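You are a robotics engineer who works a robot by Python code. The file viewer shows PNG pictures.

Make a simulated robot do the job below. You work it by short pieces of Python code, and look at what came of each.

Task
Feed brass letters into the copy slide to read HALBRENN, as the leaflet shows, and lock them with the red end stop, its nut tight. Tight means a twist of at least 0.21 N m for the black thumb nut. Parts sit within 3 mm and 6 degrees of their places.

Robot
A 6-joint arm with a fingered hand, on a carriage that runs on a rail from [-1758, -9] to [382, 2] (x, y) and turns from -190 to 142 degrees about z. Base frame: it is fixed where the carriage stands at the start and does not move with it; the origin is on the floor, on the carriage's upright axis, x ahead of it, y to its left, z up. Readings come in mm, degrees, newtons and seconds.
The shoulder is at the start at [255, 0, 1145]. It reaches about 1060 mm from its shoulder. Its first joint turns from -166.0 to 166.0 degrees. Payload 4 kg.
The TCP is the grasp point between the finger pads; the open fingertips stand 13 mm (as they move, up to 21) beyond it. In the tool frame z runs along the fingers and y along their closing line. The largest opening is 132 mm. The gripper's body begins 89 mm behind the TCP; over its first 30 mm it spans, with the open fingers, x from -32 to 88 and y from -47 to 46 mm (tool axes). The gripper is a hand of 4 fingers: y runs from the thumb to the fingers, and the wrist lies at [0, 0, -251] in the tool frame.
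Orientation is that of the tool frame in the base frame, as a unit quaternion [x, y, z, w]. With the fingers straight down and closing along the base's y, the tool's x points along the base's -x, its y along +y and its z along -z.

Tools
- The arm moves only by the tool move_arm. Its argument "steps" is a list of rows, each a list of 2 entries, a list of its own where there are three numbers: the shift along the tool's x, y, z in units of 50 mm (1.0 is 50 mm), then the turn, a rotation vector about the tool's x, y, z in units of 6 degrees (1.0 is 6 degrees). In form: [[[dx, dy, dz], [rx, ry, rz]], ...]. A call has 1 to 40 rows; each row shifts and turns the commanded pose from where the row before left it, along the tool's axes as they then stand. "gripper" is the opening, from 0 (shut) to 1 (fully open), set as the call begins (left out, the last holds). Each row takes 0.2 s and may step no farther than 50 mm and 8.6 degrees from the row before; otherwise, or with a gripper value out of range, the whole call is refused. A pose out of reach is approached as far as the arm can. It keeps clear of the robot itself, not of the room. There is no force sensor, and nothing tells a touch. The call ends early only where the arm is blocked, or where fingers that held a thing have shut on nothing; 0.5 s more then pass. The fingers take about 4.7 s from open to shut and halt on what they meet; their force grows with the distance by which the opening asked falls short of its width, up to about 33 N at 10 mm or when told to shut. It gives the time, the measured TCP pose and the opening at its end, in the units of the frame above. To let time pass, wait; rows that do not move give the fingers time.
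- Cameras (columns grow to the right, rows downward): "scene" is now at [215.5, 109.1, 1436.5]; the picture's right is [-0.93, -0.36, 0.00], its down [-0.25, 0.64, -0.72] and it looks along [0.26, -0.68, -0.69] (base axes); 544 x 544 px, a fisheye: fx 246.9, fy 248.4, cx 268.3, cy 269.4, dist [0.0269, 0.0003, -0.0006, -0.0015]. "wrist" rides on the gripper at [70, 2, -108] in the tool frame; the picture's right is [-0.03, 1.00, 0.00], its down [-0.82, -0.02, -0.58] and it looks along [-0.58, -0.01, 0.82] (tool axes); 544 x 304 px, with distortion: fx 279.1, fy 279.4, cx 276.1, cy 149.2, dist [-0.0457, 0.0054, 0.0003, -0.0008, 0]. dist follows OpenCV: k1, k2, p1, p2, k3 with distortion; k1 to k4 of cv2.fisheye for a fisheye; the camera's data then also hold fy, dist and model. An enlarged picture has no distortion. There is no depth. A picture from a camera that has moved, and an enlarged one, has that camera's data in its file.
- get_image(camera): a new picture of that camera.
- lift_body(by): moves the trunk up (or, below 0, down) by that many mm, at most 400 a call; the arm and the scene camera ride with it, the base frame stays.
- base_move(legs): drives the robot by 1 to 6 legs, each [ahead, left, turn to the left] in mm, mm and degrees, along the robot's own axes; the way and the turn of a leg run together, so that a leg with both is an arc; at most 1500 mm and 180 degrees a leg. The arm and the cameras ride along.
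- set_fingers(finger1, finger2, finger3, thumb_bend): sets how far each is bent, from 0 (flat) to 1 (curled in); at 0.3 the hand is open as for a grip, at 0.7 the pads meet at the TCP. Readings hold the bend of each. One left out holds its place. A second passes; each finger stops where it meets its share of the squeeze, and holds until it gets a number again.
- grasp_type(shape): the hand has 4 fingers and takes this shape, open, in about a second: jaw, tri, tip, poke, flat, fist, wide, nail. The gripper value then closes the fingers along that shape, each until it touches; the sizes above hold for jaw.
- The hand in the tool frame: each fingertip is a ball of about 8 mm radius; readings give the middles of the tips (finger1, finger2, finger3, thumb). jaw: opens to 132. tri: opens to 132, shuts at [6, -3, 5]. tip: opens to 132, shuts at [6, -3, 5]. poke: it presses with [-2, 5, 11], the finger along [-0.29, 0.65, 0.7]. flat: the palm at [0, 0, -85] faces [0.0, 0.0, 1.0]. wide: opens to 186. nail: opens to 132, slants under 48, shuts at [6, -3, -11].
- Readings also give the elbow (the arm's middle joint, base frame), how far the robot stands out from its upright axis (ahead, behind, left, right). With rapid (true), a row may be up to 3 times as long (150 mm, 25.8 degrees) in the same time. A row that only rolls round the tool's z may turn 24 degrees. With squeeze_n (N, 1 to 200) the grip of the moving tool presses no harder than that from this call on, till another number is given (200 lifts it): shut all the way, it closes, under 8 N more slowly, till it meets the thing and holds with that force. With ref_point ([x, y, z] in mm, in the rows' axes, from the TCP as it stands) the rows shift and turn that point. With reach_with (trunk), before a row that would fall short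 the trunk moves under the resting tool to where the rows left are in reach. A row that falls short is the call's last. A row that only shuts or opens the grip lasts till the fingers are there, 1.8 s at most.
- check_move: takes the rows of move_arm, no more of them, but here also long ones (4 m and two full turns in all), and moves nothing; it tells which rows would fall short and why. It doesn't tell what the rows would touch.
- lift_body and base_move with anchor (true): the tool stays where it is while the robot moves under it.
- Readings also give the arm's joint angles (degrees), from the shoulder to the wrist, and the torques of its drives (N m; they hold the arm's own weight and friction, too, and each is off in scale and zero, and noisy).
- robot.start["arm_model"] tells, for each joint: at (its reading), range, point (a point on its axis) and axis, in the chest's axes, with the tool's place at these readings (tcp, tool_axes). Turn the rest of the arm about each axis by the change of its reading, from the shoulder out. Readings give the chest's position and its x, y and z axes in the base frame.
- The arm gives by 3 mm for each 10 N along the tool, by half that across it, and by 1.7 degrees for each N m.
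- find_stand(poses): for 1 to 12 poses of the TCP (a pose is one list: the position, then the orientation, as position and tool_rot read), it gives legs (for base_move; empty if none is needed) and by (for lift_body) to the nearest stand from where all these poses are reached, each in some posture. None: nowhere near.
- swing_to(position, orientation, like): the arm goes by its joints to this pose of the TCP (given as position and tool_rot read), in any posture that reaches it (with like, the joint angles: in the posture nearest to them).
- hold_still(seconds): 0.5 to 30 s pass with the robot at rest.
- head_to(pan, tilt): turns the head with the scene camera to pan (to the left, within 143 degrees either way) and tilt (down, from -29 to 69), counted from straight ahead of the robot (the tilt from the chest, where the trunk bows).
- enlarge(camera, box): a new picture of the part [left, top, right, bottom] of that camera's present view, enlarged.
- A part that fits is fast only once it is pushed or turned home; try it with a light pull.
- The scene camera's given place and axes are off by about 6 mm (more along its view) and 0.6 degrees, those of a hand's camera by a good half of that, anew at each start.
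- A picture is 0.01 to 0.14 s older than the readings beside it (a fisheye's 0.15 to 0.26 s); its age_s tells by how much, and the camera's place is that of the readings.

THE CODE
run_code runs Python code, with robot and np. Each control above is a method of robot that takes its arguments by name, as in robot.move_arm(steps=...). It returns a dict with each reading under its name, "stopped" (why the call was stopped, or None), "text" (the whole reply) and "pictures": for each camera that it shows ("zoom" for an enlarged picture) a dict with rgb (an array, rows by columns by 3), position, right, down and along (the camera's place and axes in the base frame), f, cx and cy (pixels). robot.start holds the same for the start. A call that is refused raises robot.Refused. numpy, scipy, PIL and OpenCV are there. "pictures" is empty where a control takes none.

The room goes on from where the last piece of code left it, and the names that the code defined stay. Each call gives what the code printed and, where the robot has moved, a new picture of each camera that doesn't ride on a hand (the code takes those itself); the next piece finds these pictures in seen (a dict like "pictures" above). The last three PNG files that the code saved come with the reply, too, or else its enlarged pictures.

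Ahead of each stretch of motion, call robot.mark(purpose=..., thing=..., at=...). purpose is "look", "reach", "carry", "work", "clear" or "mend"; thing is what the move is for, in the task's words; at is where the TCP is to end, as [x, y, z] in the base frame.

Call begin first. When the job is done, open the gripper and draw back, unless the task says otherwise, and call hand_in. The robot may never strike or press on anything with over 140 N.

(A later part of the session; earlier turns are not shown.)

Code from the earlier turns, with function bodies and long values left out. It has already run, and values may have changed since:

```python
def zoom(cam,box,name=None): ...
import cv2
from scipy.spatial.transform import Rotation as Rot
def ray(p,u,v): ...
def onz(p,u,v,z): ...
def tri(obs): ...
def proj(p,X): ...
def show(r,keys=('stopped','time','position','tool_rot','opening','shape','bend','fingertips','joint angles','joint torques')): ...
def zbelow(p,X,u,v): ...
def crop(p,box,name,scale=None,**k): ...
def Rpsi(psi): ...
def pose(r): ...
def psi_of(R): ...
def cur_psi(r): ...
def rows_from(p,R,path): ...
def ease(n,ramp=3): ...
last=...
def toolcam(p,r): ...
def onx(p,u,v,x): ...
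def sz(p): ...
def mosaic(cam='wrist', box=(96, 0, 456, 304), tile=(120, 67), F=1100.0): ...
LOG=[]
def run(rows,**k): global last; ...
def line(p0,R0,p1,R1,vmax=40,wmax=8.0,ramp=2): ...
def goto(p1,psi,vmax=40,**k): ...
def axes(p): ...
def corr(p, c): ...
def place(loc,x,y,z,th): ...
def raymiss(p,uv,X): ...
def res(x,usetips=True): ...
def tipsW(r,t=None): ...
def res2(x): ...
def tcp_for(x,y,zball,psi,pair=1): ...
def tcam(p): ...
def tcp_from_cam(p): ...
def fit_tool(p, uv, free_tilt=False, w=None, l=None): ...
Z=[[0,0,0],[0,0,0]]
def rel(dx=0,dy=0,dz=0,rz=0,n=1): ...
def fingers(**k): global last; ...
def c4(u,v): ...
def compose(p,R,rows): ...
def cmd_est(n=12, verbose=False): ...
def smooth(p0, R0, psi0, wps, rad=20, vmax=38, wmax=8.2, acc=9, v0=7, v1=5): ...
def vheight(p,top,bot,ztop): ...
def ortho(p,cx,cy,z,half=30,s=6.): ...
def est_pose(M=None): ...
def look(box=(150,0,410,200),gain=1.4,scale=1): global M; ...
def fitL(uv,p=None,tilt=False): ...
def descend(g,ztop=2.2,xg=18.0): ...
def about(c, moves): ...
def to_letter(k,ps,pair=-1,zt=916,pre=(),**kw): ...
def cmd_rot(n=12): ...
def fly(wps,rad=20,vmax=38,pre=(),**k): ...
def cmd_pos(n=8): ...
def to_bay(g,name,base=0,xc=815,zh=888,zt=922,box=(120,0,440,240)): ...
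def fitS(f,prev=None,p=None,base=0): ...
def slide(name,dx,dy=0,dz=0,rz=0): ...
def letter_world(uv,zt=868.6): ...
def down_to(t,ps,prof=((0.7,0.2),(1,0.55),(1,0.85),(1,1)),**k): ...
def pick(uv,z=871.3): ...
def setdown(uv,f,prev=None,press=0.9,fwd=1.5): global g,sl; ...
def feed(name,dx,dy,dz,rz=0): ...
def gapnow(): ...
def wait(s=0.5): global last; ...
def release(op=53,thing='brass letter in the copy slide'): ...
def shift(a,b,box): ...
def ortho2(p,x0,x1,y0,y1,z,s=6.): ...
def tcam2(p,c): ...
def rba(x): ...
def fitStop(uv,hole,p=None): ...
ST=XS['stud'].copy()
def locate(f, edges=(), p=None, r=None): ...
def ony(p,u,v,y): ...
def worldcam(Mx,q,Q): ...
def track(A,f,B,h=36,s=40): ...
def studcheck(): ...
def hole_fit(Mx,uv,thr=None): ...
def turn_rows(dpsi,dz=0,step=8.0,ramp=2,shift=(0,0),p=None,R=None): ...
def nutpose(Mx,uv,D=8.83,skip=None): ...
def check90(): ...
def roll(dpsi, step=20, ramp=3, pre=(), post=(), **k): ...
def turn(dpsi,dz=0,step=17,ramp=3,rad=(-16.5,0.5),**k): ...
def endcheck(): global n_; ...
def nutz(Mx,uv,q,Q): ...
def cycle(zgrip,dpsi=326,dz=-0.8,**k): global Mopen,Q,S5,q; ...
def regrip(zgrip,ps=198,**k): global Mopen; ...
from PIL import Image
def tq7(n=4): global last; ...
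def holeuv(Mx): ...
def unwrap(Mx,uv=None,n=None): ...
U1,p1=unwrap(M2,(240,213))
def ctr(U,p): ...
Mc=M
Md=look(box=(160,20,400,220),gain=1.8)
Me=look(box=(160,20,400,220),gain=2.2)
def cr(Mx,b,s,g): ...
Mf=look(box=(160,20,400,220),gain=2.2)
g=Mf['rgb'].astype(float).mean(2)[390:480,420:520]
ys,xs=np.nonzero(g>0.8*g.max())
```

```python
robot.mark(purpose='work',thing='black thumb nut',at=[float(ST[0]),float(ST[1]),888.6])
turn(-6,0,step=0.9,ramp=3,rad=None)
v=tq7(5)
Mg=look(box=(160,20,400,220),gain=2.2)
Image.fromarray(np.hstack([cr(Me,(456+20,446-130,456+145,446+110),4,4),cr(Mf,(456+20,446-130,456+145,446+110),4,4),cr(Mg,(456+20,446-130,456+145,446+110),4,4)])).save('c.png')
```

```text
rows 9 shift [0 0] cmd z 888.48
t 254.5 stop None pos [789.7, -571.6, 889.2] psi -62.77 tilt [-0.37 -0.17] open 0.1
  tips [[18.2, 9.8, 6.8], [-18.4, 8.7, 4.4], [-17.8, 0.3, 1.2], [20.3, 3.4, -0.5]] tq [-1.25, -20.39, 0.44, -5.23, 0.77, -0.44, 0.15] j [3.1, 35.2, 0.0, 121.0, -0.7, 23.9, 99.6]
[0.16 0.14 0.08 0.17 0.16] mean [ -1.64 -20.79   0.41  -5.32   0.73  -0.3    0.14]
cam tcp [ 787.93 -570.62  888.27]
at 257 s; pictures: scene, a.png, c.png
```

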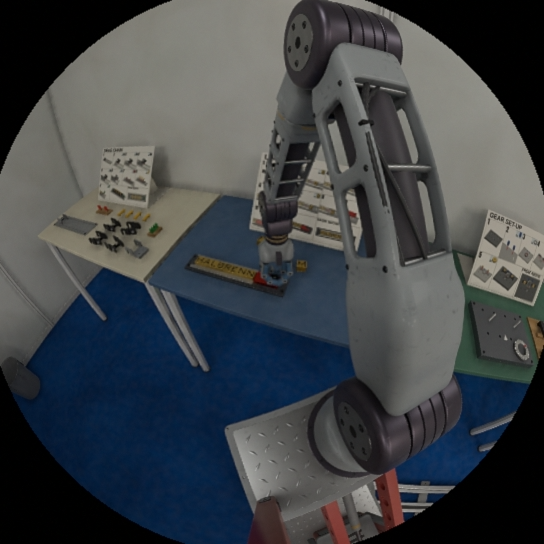

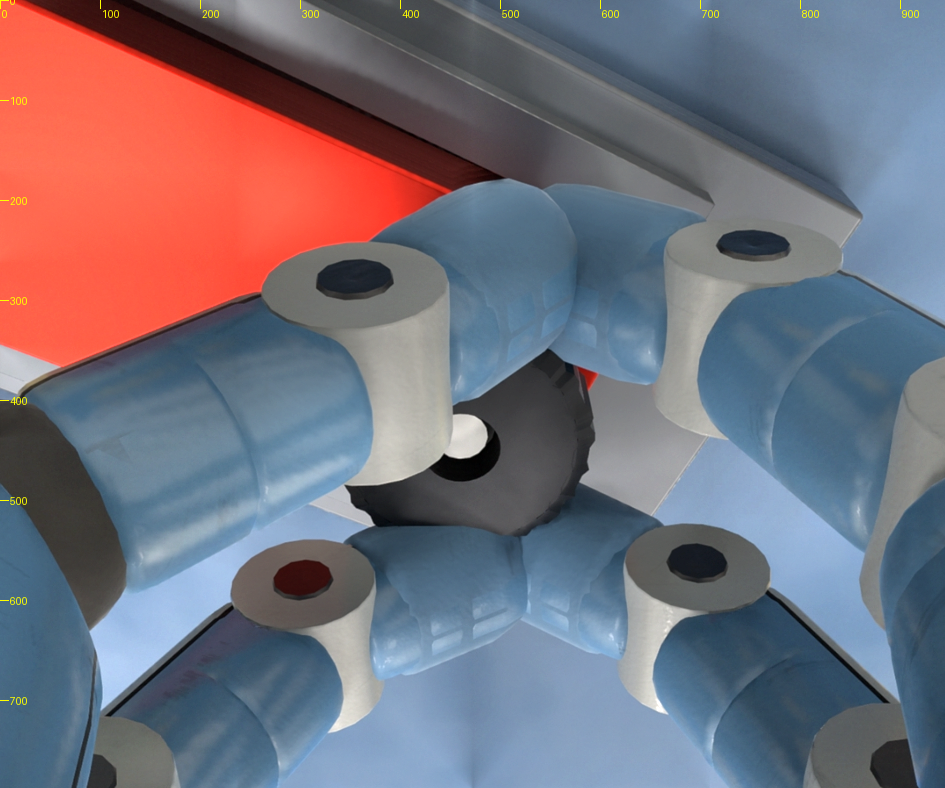

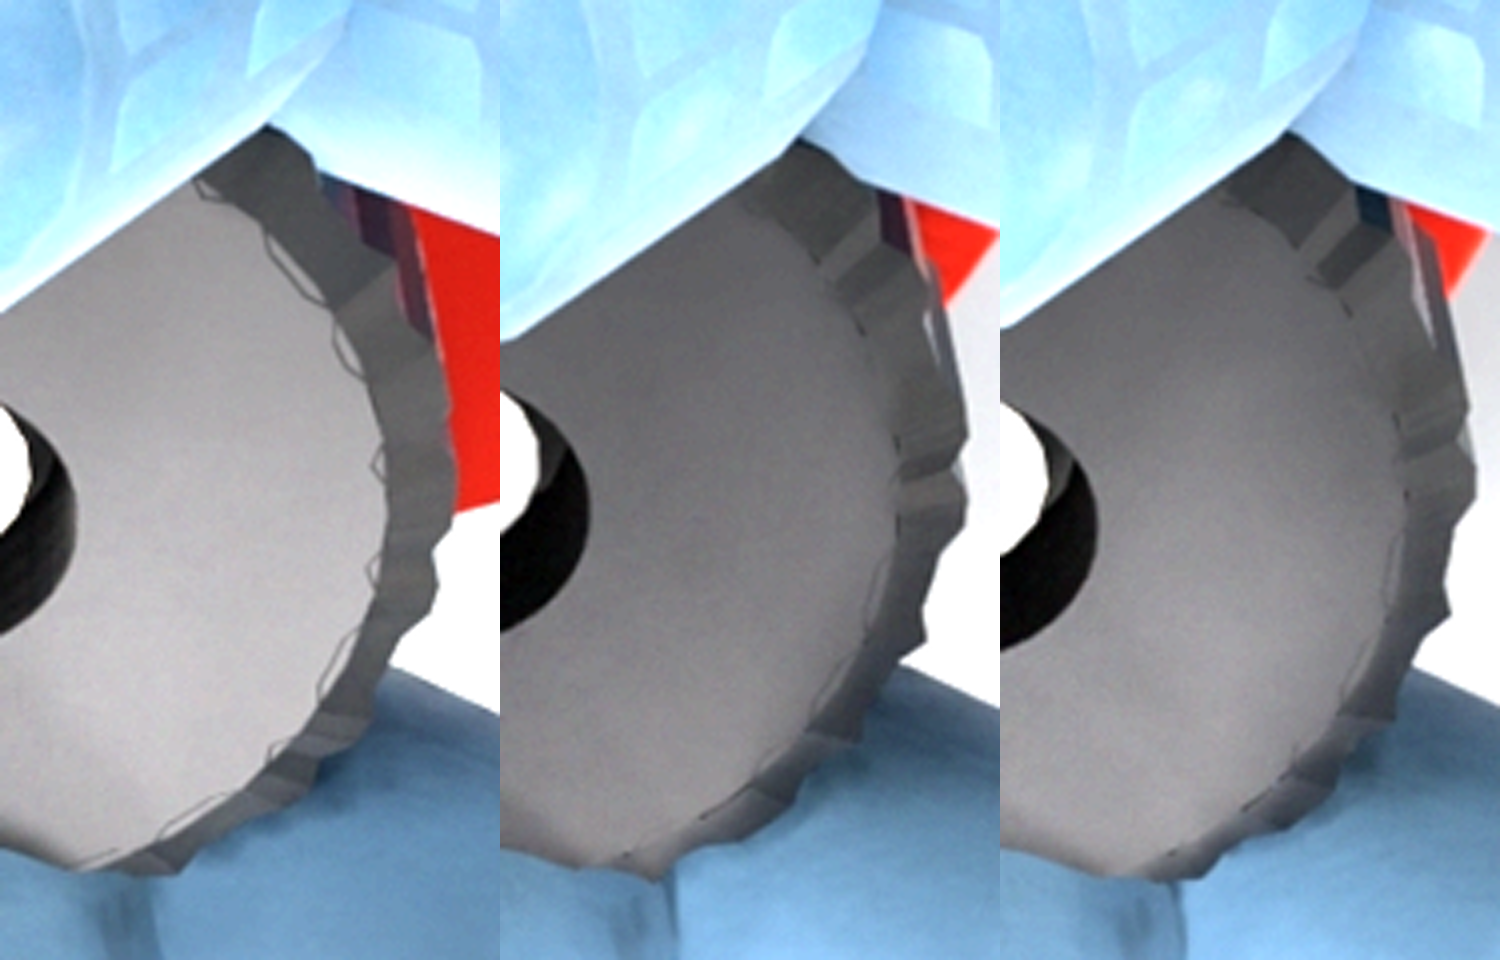

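```python
ps=cur_psi(last); g=ST[:2]-19*np.array([np.cos(np.radians(ps)),np.sin(np.radians(ps))])
robot.mark(purpose='work',thing='black thumb nut',at=[float(g[0]),float(g[1]),890.6])
fly([(g[0],g[1],890.6,None)],pre=[Z],gripper=0.3,vmax=6)
Mh=look(box=(160,0,400,200),gain=1.8)
```

```text
rows 4 goal [ 783.  -553.7  890.6  -62.8]
t 259.6 stop None pos [783.3, -552.8, 890.5] psi -62.93 tilt [-0.26  0.02] open 41.1
  tips [[17.5, 26.5, 5.8], [-18.6, 28.0, 5.3], [-18.6, -28.1, 4.5], [17.6, -27.6, 4.6]] tq [-0.2, -21.97, 0.01, -4.91, 0.16, -0.15, -0.11] j [2.5, 33.8, 0.0, 124.1, -0.5, 22.3, 100.5]
cam tcp [ 783.2  -551.57  889.79]
at 260 s; pictures: scene, a.png
```

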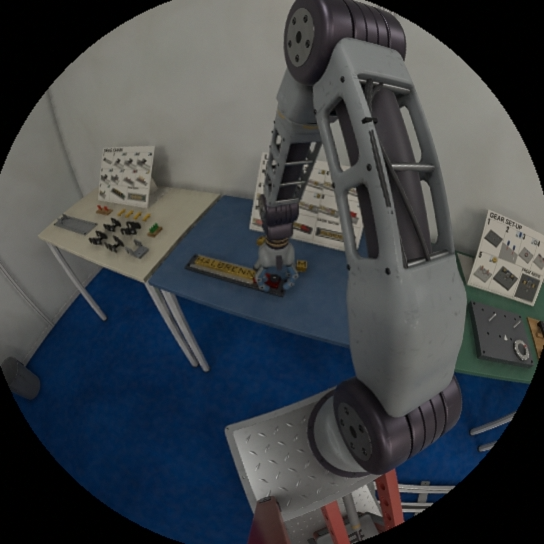

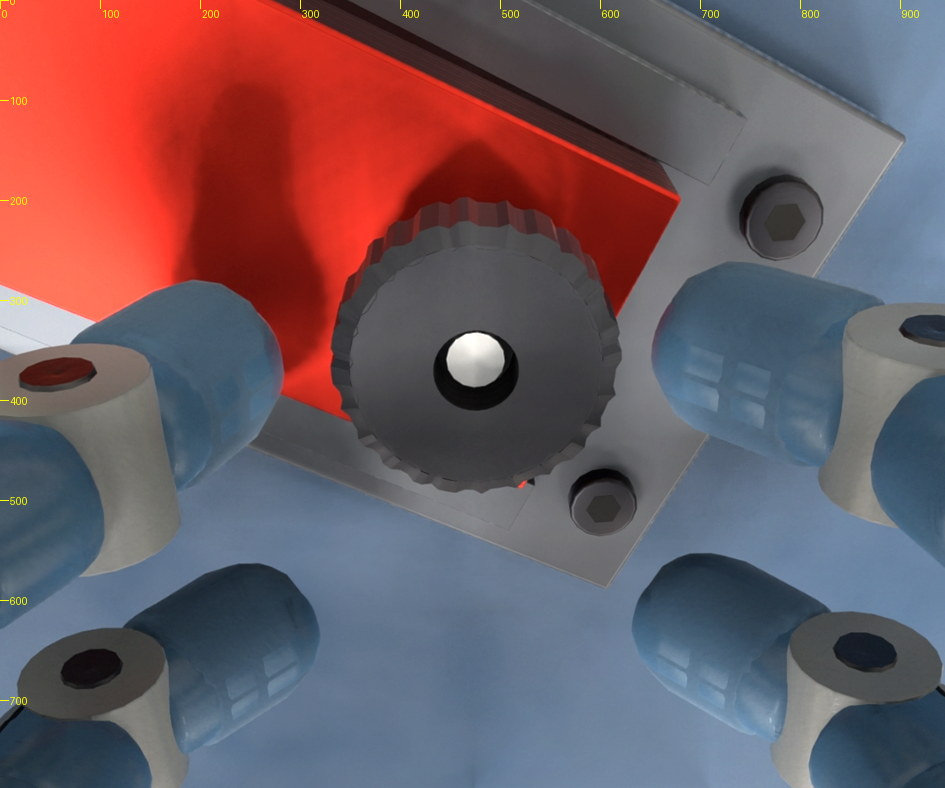

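```python
n=nutpose(Mh,(476,370),skip=(200,340))
Uh,ph=unwrap(Mh,n=n); Uc,pc=unwrap(Mc,n=nutpose(Mc,(477,457),skip=(185,355)))
Image.fromarray(np.clip(np.vstack([ctr(U1,-20),ctr(Uc,-20),ctr(Uh,-20)]).astype(float)*3,0,255).astype(np.uint8)).save('c.png')
T=tcam(Mh)
def pj(T,X):
    X=np.array(X)-np.array(T['position']); return np.round([T['cx']+T['f']*(X@T['right'])/(X@T['along']),T['cy']+T['f']*(X@T['down'])/(X@T['along'])],1)
print([pj(T,x) for x in ([18,27,5],[18,-27.6,5],[-18,28,5],[-18,-28,5])],pj(T,[n[0],n[1],5]))
```

```text
nut top x,y,z,rx,ry [18.11  0.69  0.74  0.28 -0.  ] rms 0.01
nut top x,y,z,rx,ry [-2.5   0.37  1.33  0.65  1.41] rms 0.012
[array([723. , 348.3]), array([210.9, 363.4]), array([700.2, 620.3]), array([253.4, 631.6])] [475.1 354.6]
at 260 s; pictures: c.png
```

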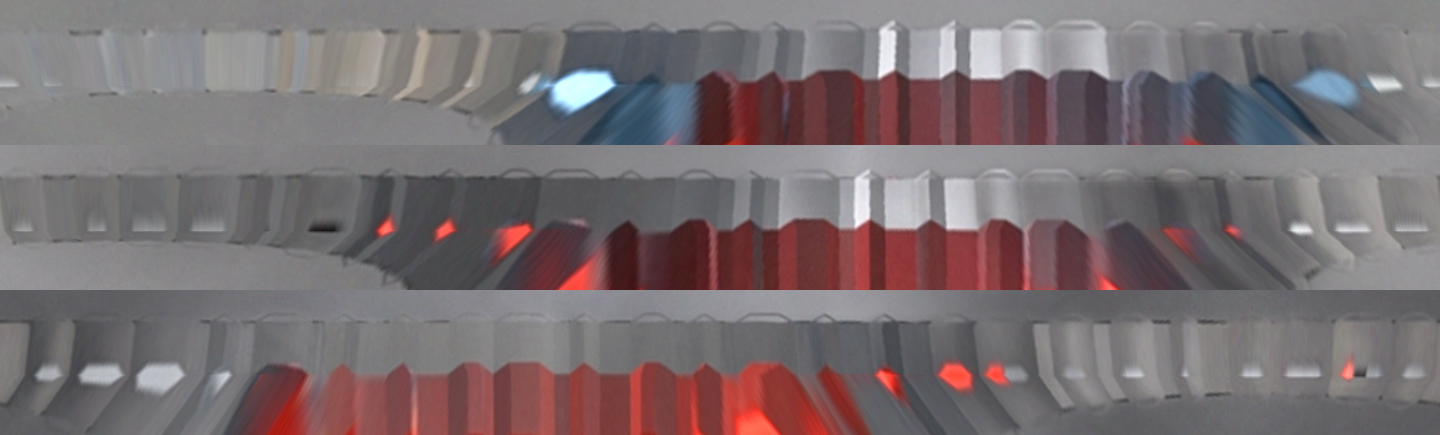

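```python
ps=cur_psi(last)-20; g=ST[:2]-19*np.array([np.cos(np.radians(ps)),np.sin(np.radians(ps))])
robot.mark(purpose='work',thing='black thumb nut',at=[float(g[0]),float(g[1]),890.6])
run([Z,Z,Z],gripper=0)
Mi=look(box=(160,0,400,200),gain=1.8)
tp=np.array(last['fingertips'])
if tp[0,1]-tp[3,1]>32:
    turn(-20,0,step=2.4,ramp=5,rad=None)
    v=tq7(3)
    Mj=look(box=(160,0,400,200),gain=1.8)
    Image.fromarray(np.hstack([cr(Mi,(150,150,800,600),1,2),cr(Mj,(150,150,800,600),1,2)])).save('b.png')
```

```text
t 262.7 stop None pos [784.2, -552.4, 889.2] psi -62.93 tilt [-0.35  0.08] open 16.5
  tips [[18.1, 20.5, 3.8], [-17.9, 4.7, 3.8], [-17.6, -4.8, 3.7], [18.4, -18.4, 3.7]] tq [-0.54, -21.58, 0.01, -4.92, 0.03, 0.03, 0.01] j [2.5, 33.9, 0.0, 124.0, -0.6, 22.3, 100.5]
cam tcp [ 782.46 -551.64  889.54]
rows 13 shift [0 0] cmd z 890.37
t 265.9 stop None pos [786.9, -549.0, 889.3] psi -82.54 tilt [-0.1   0.24] open 16.4
  tips [[18.3, 18.7, 4.3], [-17.9, 4.7, 3.8], [-17.6, -4.8, 3.7], [17.3, -18.6, 3.9]] tq [2.37, -23.81, 0.12, -10.48, -0.19, -2.57, 0.23] j [1.8, 33.9, 0.0, 124.0, 0.1, 22.4, 120.2]
[0.16 0.21 0.22] mean [  2.56 -24.42   0.35 -10.71  -0.13  -2.45   0.2 ]
cam tcp [ 787.9  -549.1   889.11]
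at 267 s; pictures: scene, a.png, b.png
```

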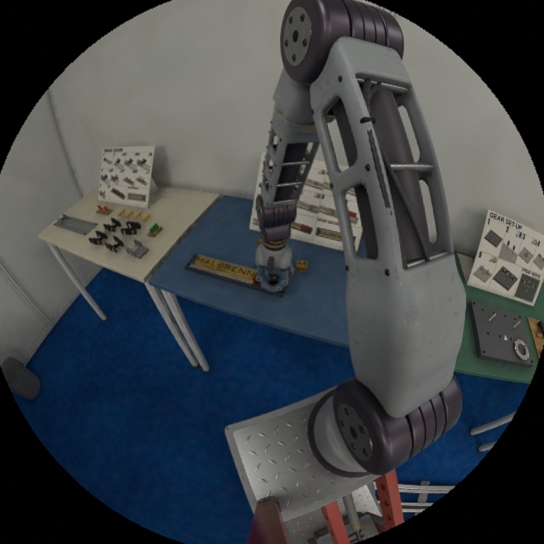

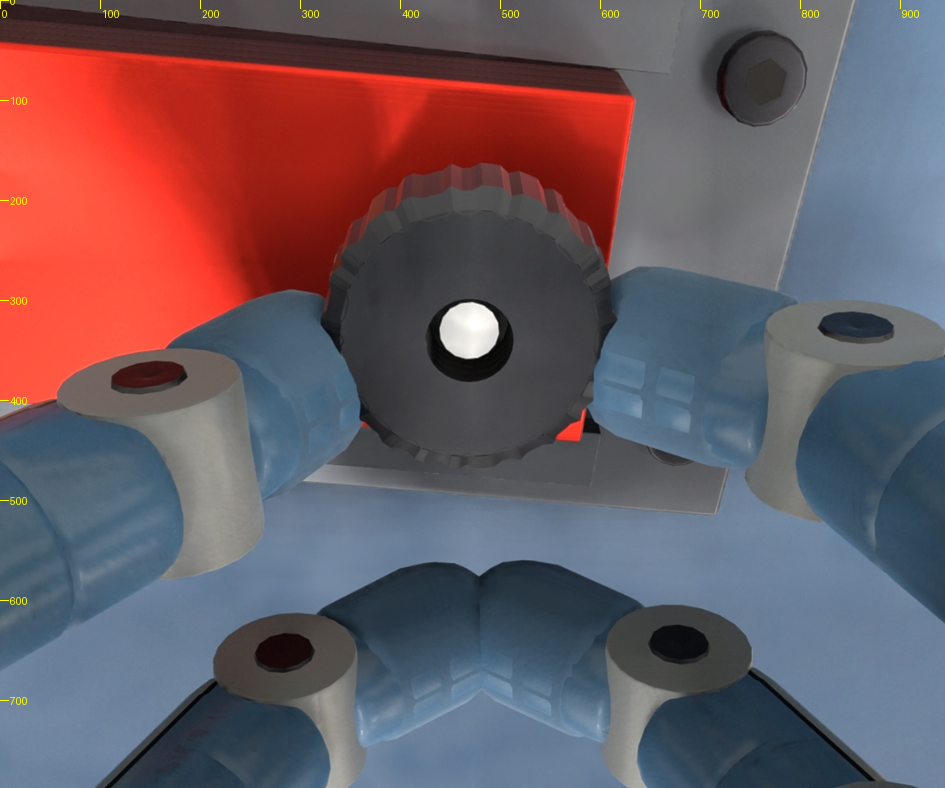

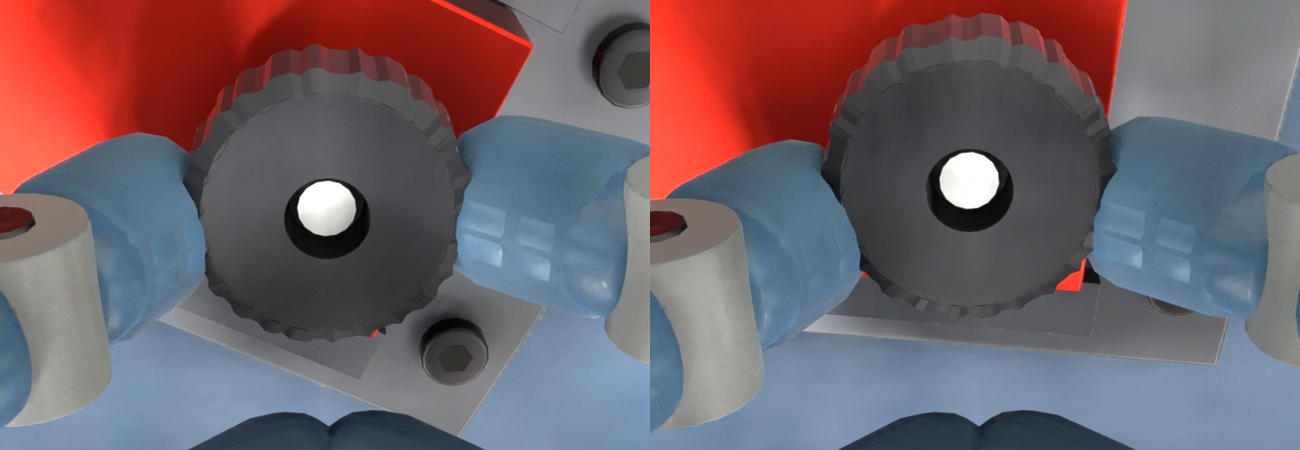

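```python
nj=nutpose(Mj,(470,340),skip=(200,340)); Uj,pj_=unwrap(Mj,n=nj)
ni=nutpose(Mi,(477,368),skip=(200,340)); Ui,pi_=unwrap(Mi,n=ni)
print(ph,pi_,pj_)
Image.fromarray(np.clip(np.vstack([ctr(Uh,-70),ctr(Ui,-70),ctr(Uj,-70)]).astype(float)*3.5,0,255).astype(np.uint8)).save('c.png')
am=robot.start['arm_model']; print(am)
```

```text
nut top x,y,z,rx,ry [21.67  0.1   0.17  0.04 -0.45] rms 0.021
nut top x,y,z,rx,ry [18.49  0.8   0.29 -0.49  0.29] rms 0.012
-63.002526235028526 -62.97200883470682 -82.48125012235549
{'at': [115.1, 14.11, 0.0, 99.3, 0.0, 66.59, 154.9], 'range': [[-164.0, 164.0], [-84.0, 118.0], [0.0, 0.0], [2.0, 147.0], [-164.0, 164.0], [-115.0, 115.0], [-172.0, 172.0]], 'point': [[0.0, 0.0, -162.5], [0.0, 0.0, 0.0], [-13.2, -28.1, 123.4], [-60.3, -128.8, 401.4], [-113.9, -243.2, 390.4], [-213.4, -455.7, 288.8], [-213.4, -455.7, 218.8]], 'axis': [[0.0, 0.0, -1.0], [0.9056, -0.4242, 0.0], [0.0, 0.0, 0.0], [0.9056, -0.4242, 0.0], [-0.3893, -0.8311, -0.3972], [0.9056, -0.4242, 0.0], [-0.0001, -0.0001, -1.0]], 'slides': [False, False, False, False, False, False, False], 'tcp': [-213.4, -455.7, 37.5], 'tool_axes': [[-1.0, 0.0, 0.0001], [0.0, 1.0, -0.0001], [-0.0001, -0.0001, -1.0]]}
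at 267 s; pictures: c.png
```

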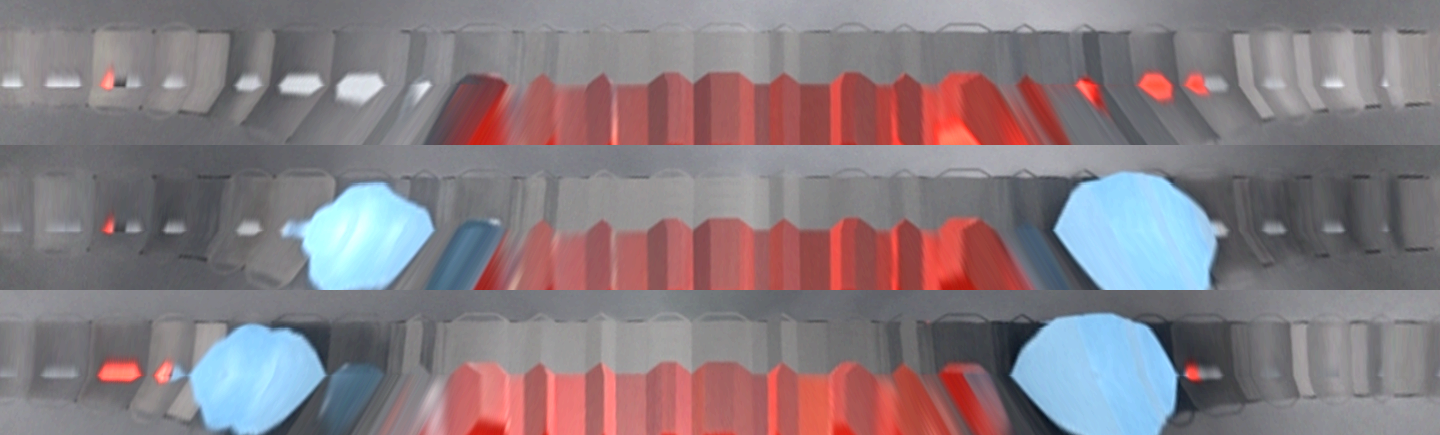

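```python
def chain(j):
    P=np.array(am['point'],float);A=np.array(am['axis'],float);t=np.array(am['tcp'],float);X=np.array(am['tool_axes'],float)
    for i in range(7):
        if i==2: continue
        R=Rot.from_rotvec(A[i]*np.radians(j[i]-am['at'][i])); o=P[i].copy()
        P[i+1:]=o+R.apply(P[i+1:]-o) if i<6 else P[i+1:]
        if i<6: A[i+1:]=R.apply(A[i+1:])
        t=o+R.apply(t-o); X=R.apply(X)
    return P,A,t,X
P,A,t,X=chain(last['joint angles']); c=t+21.7*X[0]+5*X[2]
idx=[0,1,3,4,5,6]
J=np.array([np.r_[np.cross(A[i],(c-P[i])/1000),A[i]] for i in idx])
load=(np.array([2.56,-24.42,0.35,-10.71,-0.13,-2.45,0.197])*3+np.array([2.37,-23.81,0.12,-10.48,-0.19,-2.57,0.23]))/4
fr=np.array([l[2]['joint torques'] for l in LOG if l[2]['time'] in (180.2,193.1,205.3,217.8,226.4,231.2,243.6,259.6,212.9,200.5,188.2)]); print(fr.mean(0).round(2),fr.std(0).round(2))
z0=fr.mean(0); z0[6]=-0.06
d=(load-z0)[idx]; sg=np.array([.3,.5,.25,.08,.1,.028])
B=J[:,[0,1,2,5]]/sg[:,None]; x=np.linalg.lstsq(B,d/sg,rcond=None)[0]; cov=np.linalg.inv(B.T@B)
print('F in tool',(X@x[:3]).round(2),'twist about the nut',x[3].round(3),'+-',np.sqrt(cov[3,3]).round(3),'res',(B@x-d/sg).round(1))
```

```text
[ -0.29 -22.21   0.2   -5.13   0.11  -0.1   -0.05] [0.26 0.29 0.23 0.3  0.06 0.06 0.04]
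F in tool [10.9  -0.01  0.53] twist about the nut -0.269 +- 0.028 res [-0.3 -0.2  0.4 -0.3 -0.3  0.1]
at 267 s; pictures: none, as the robot has not moved
```

```python
robot.mark(purpose='clear',thing='black thumb nut',at=[770.,-520.,1040.])
fly([(None,None,950,None),(770,-520,1040,None)],pre=[Z],gripper=0.45,vmax=25)
s7=zoom('scene',[180,225,300,315]); Image.fromarray(cr(s7,(0,0,544,544),2,1.8)).save('b.png')
Mk=mosaic(box=(0,0,544,304),F=800.); Image.fromarray(cr(Mk,(0,0,2000,2000),1,1.4)).save('a.png')
s8=zoom('scene',[240,140,380,280]); Image.fromarray(cr(s8,(0,0,544,544),2,1.5)).save('c.png')
```

```text
rows 9 goal [ 770.  -520.  1040.   -82.7]
t 271.1 stop None pos [769.7, -520.4, 1040.8] psi -82.94 tilt [ 0.01 -0.16] open 59.6
  tips [[18.5, 37.5, 5.3], [-17.9, 38.4, 4.9], [-18.5, -36.9, 5.4], [19.1, -38.0, 4.8]] tq [0.52, -15.21, 0.07, -7.71, 0.09, -0.04, -0.1] j [1.4, 13.0, 0.0, 125.8, 0.0, 40.9, 121.0]
at 271 s; pictures: scene, b.png, a.png, c.png
```

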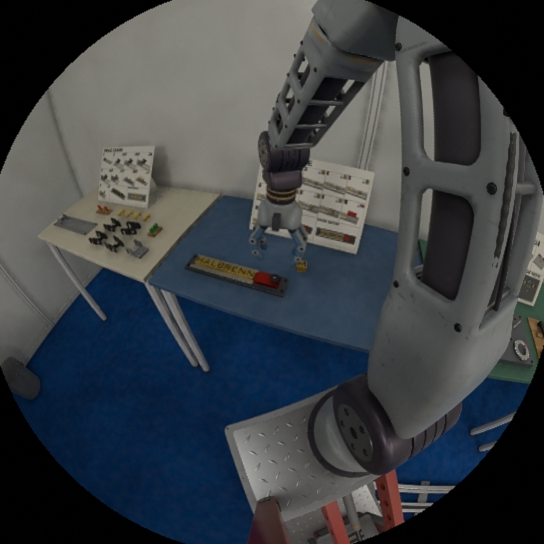

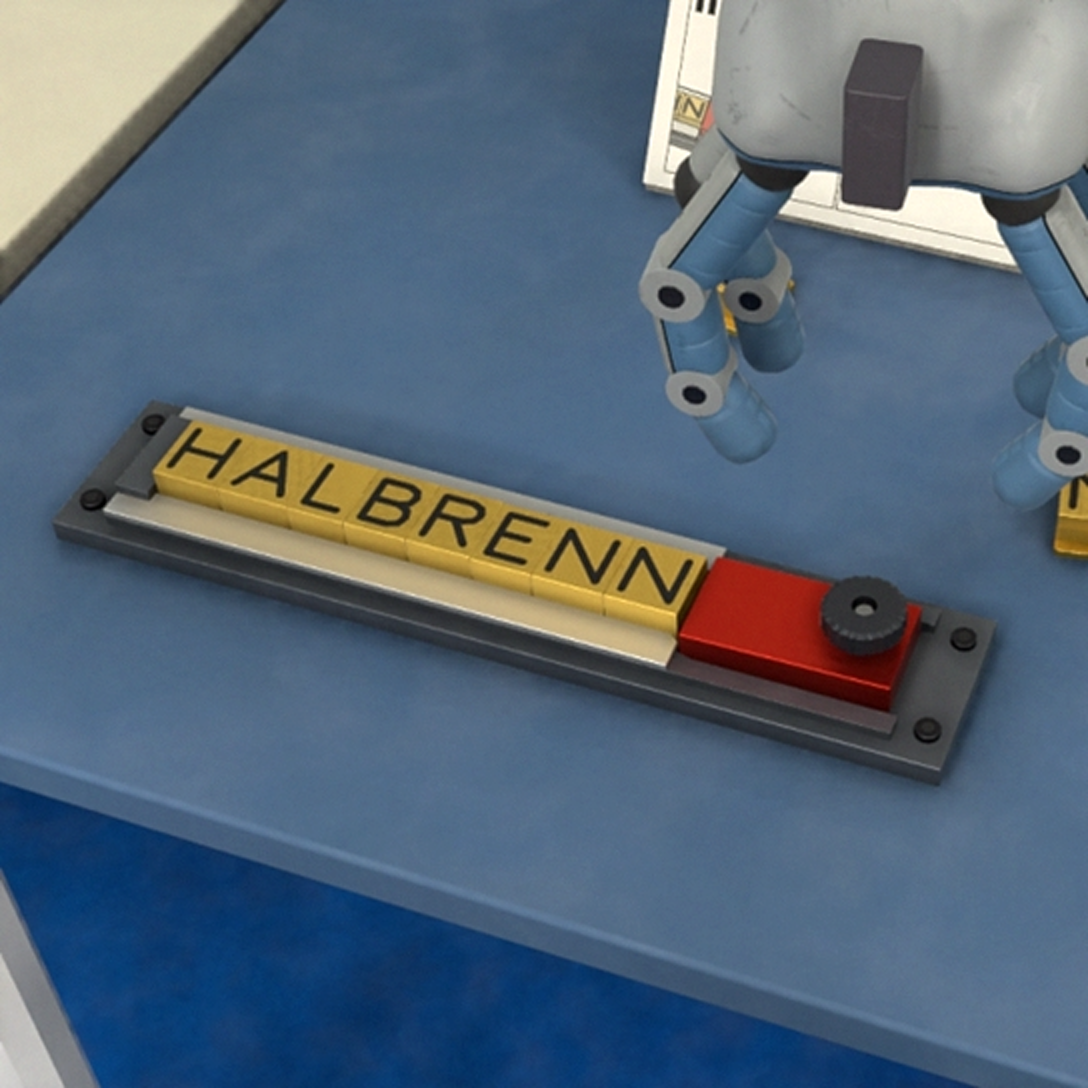

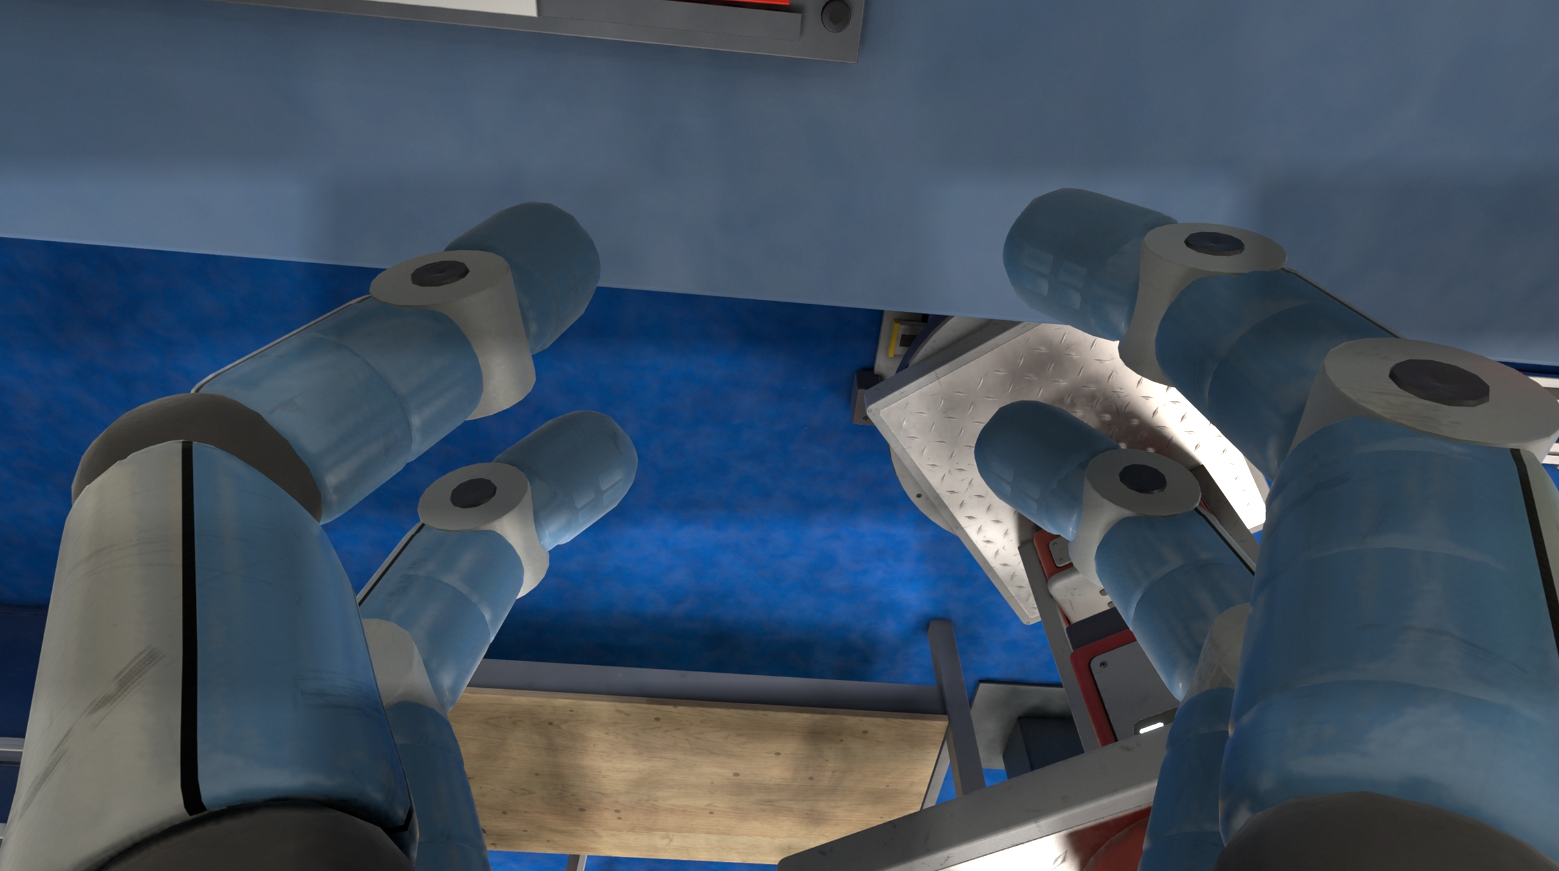

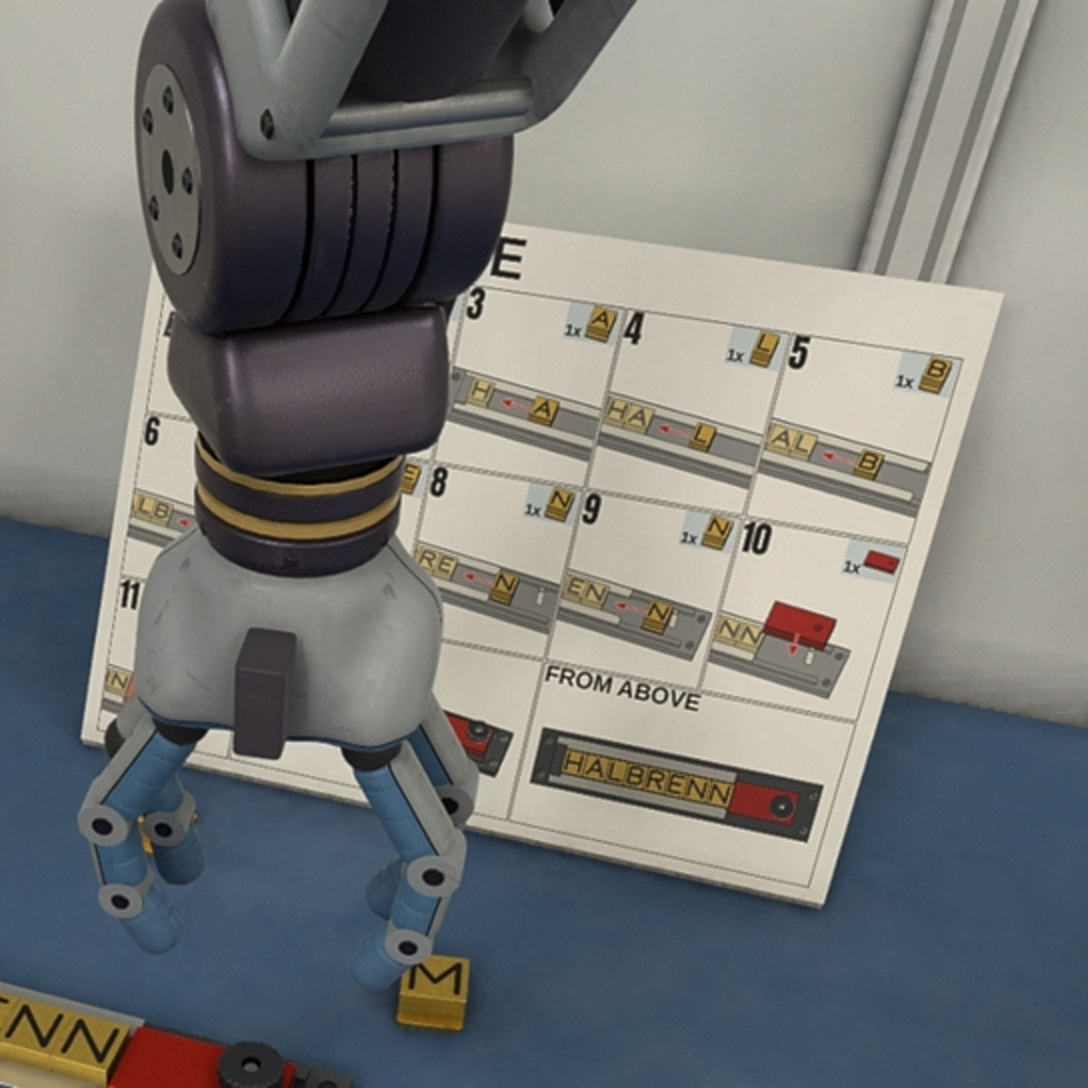

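```python
s9=zoom('scene',[243,256,293,302]); Image.fromarray(cr(s9,(0,0,544,544),2,2.0)).save('b.png')
s10=zoom('scene',[183,240,258,296]); Image.fromarray(cr(s10,(0,0,544,544),2,1.7)).save('c.png')
```

```text
at 271 s; pictures: b.png, c.png
```

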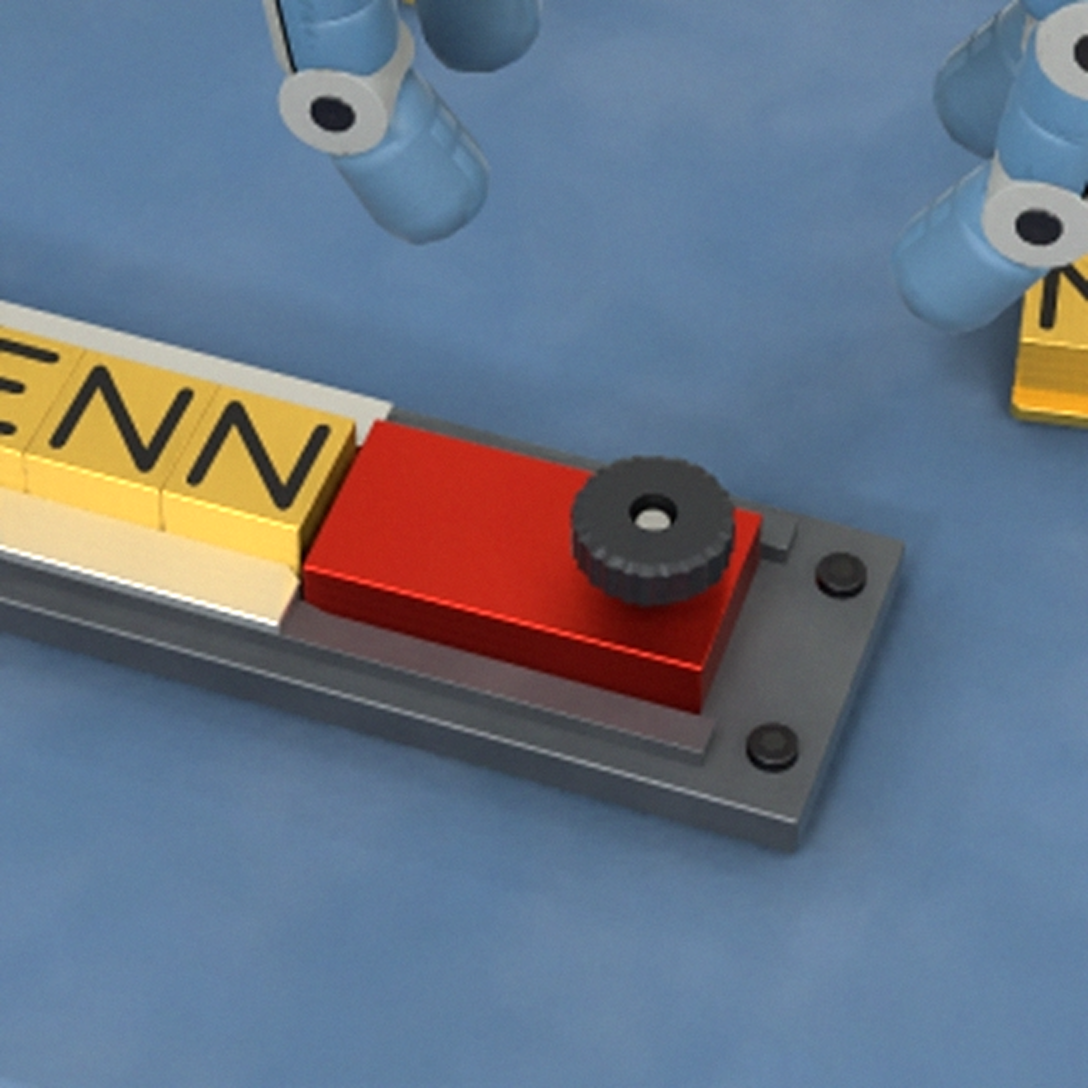

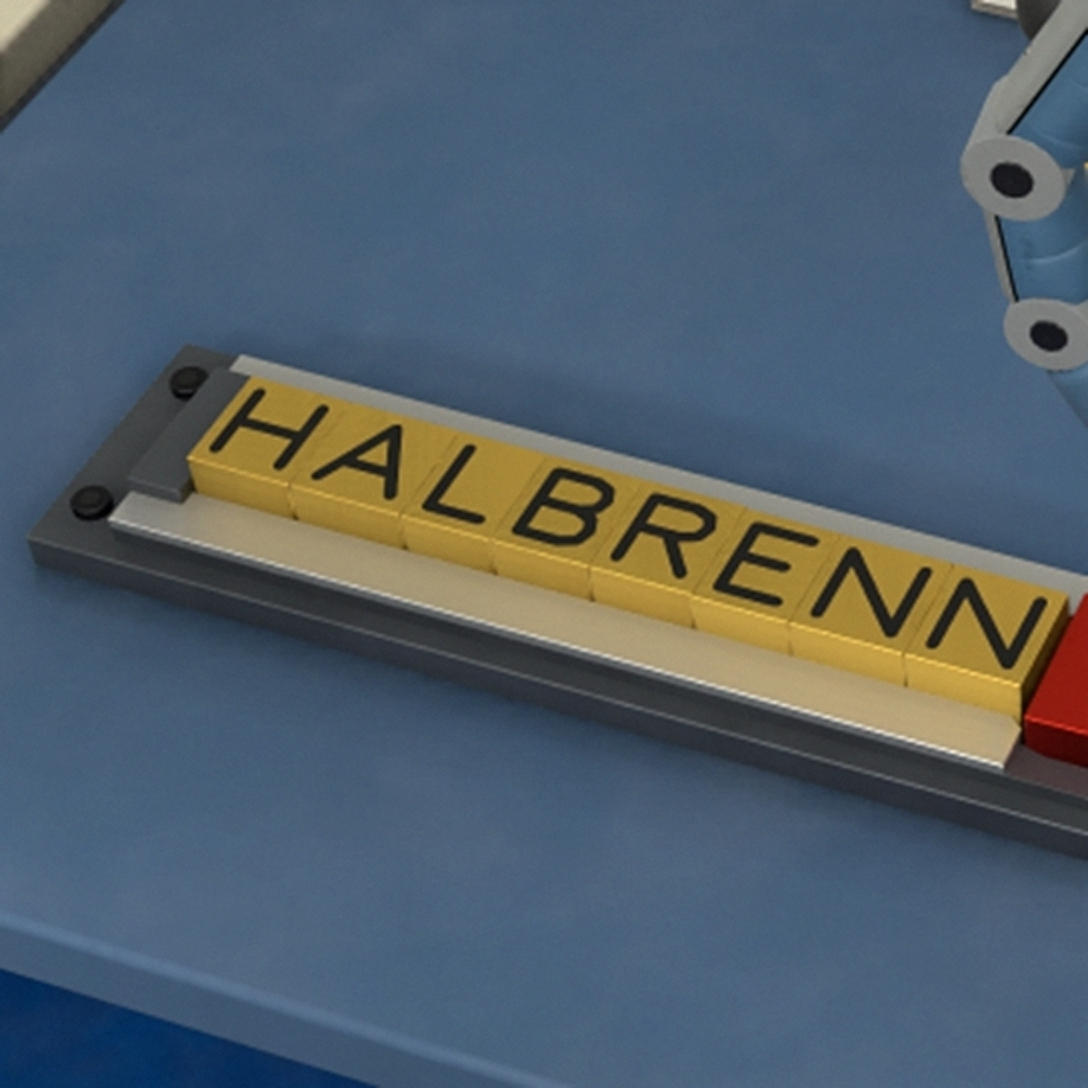

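Request:
hand_in()

```text
Handed in.
```

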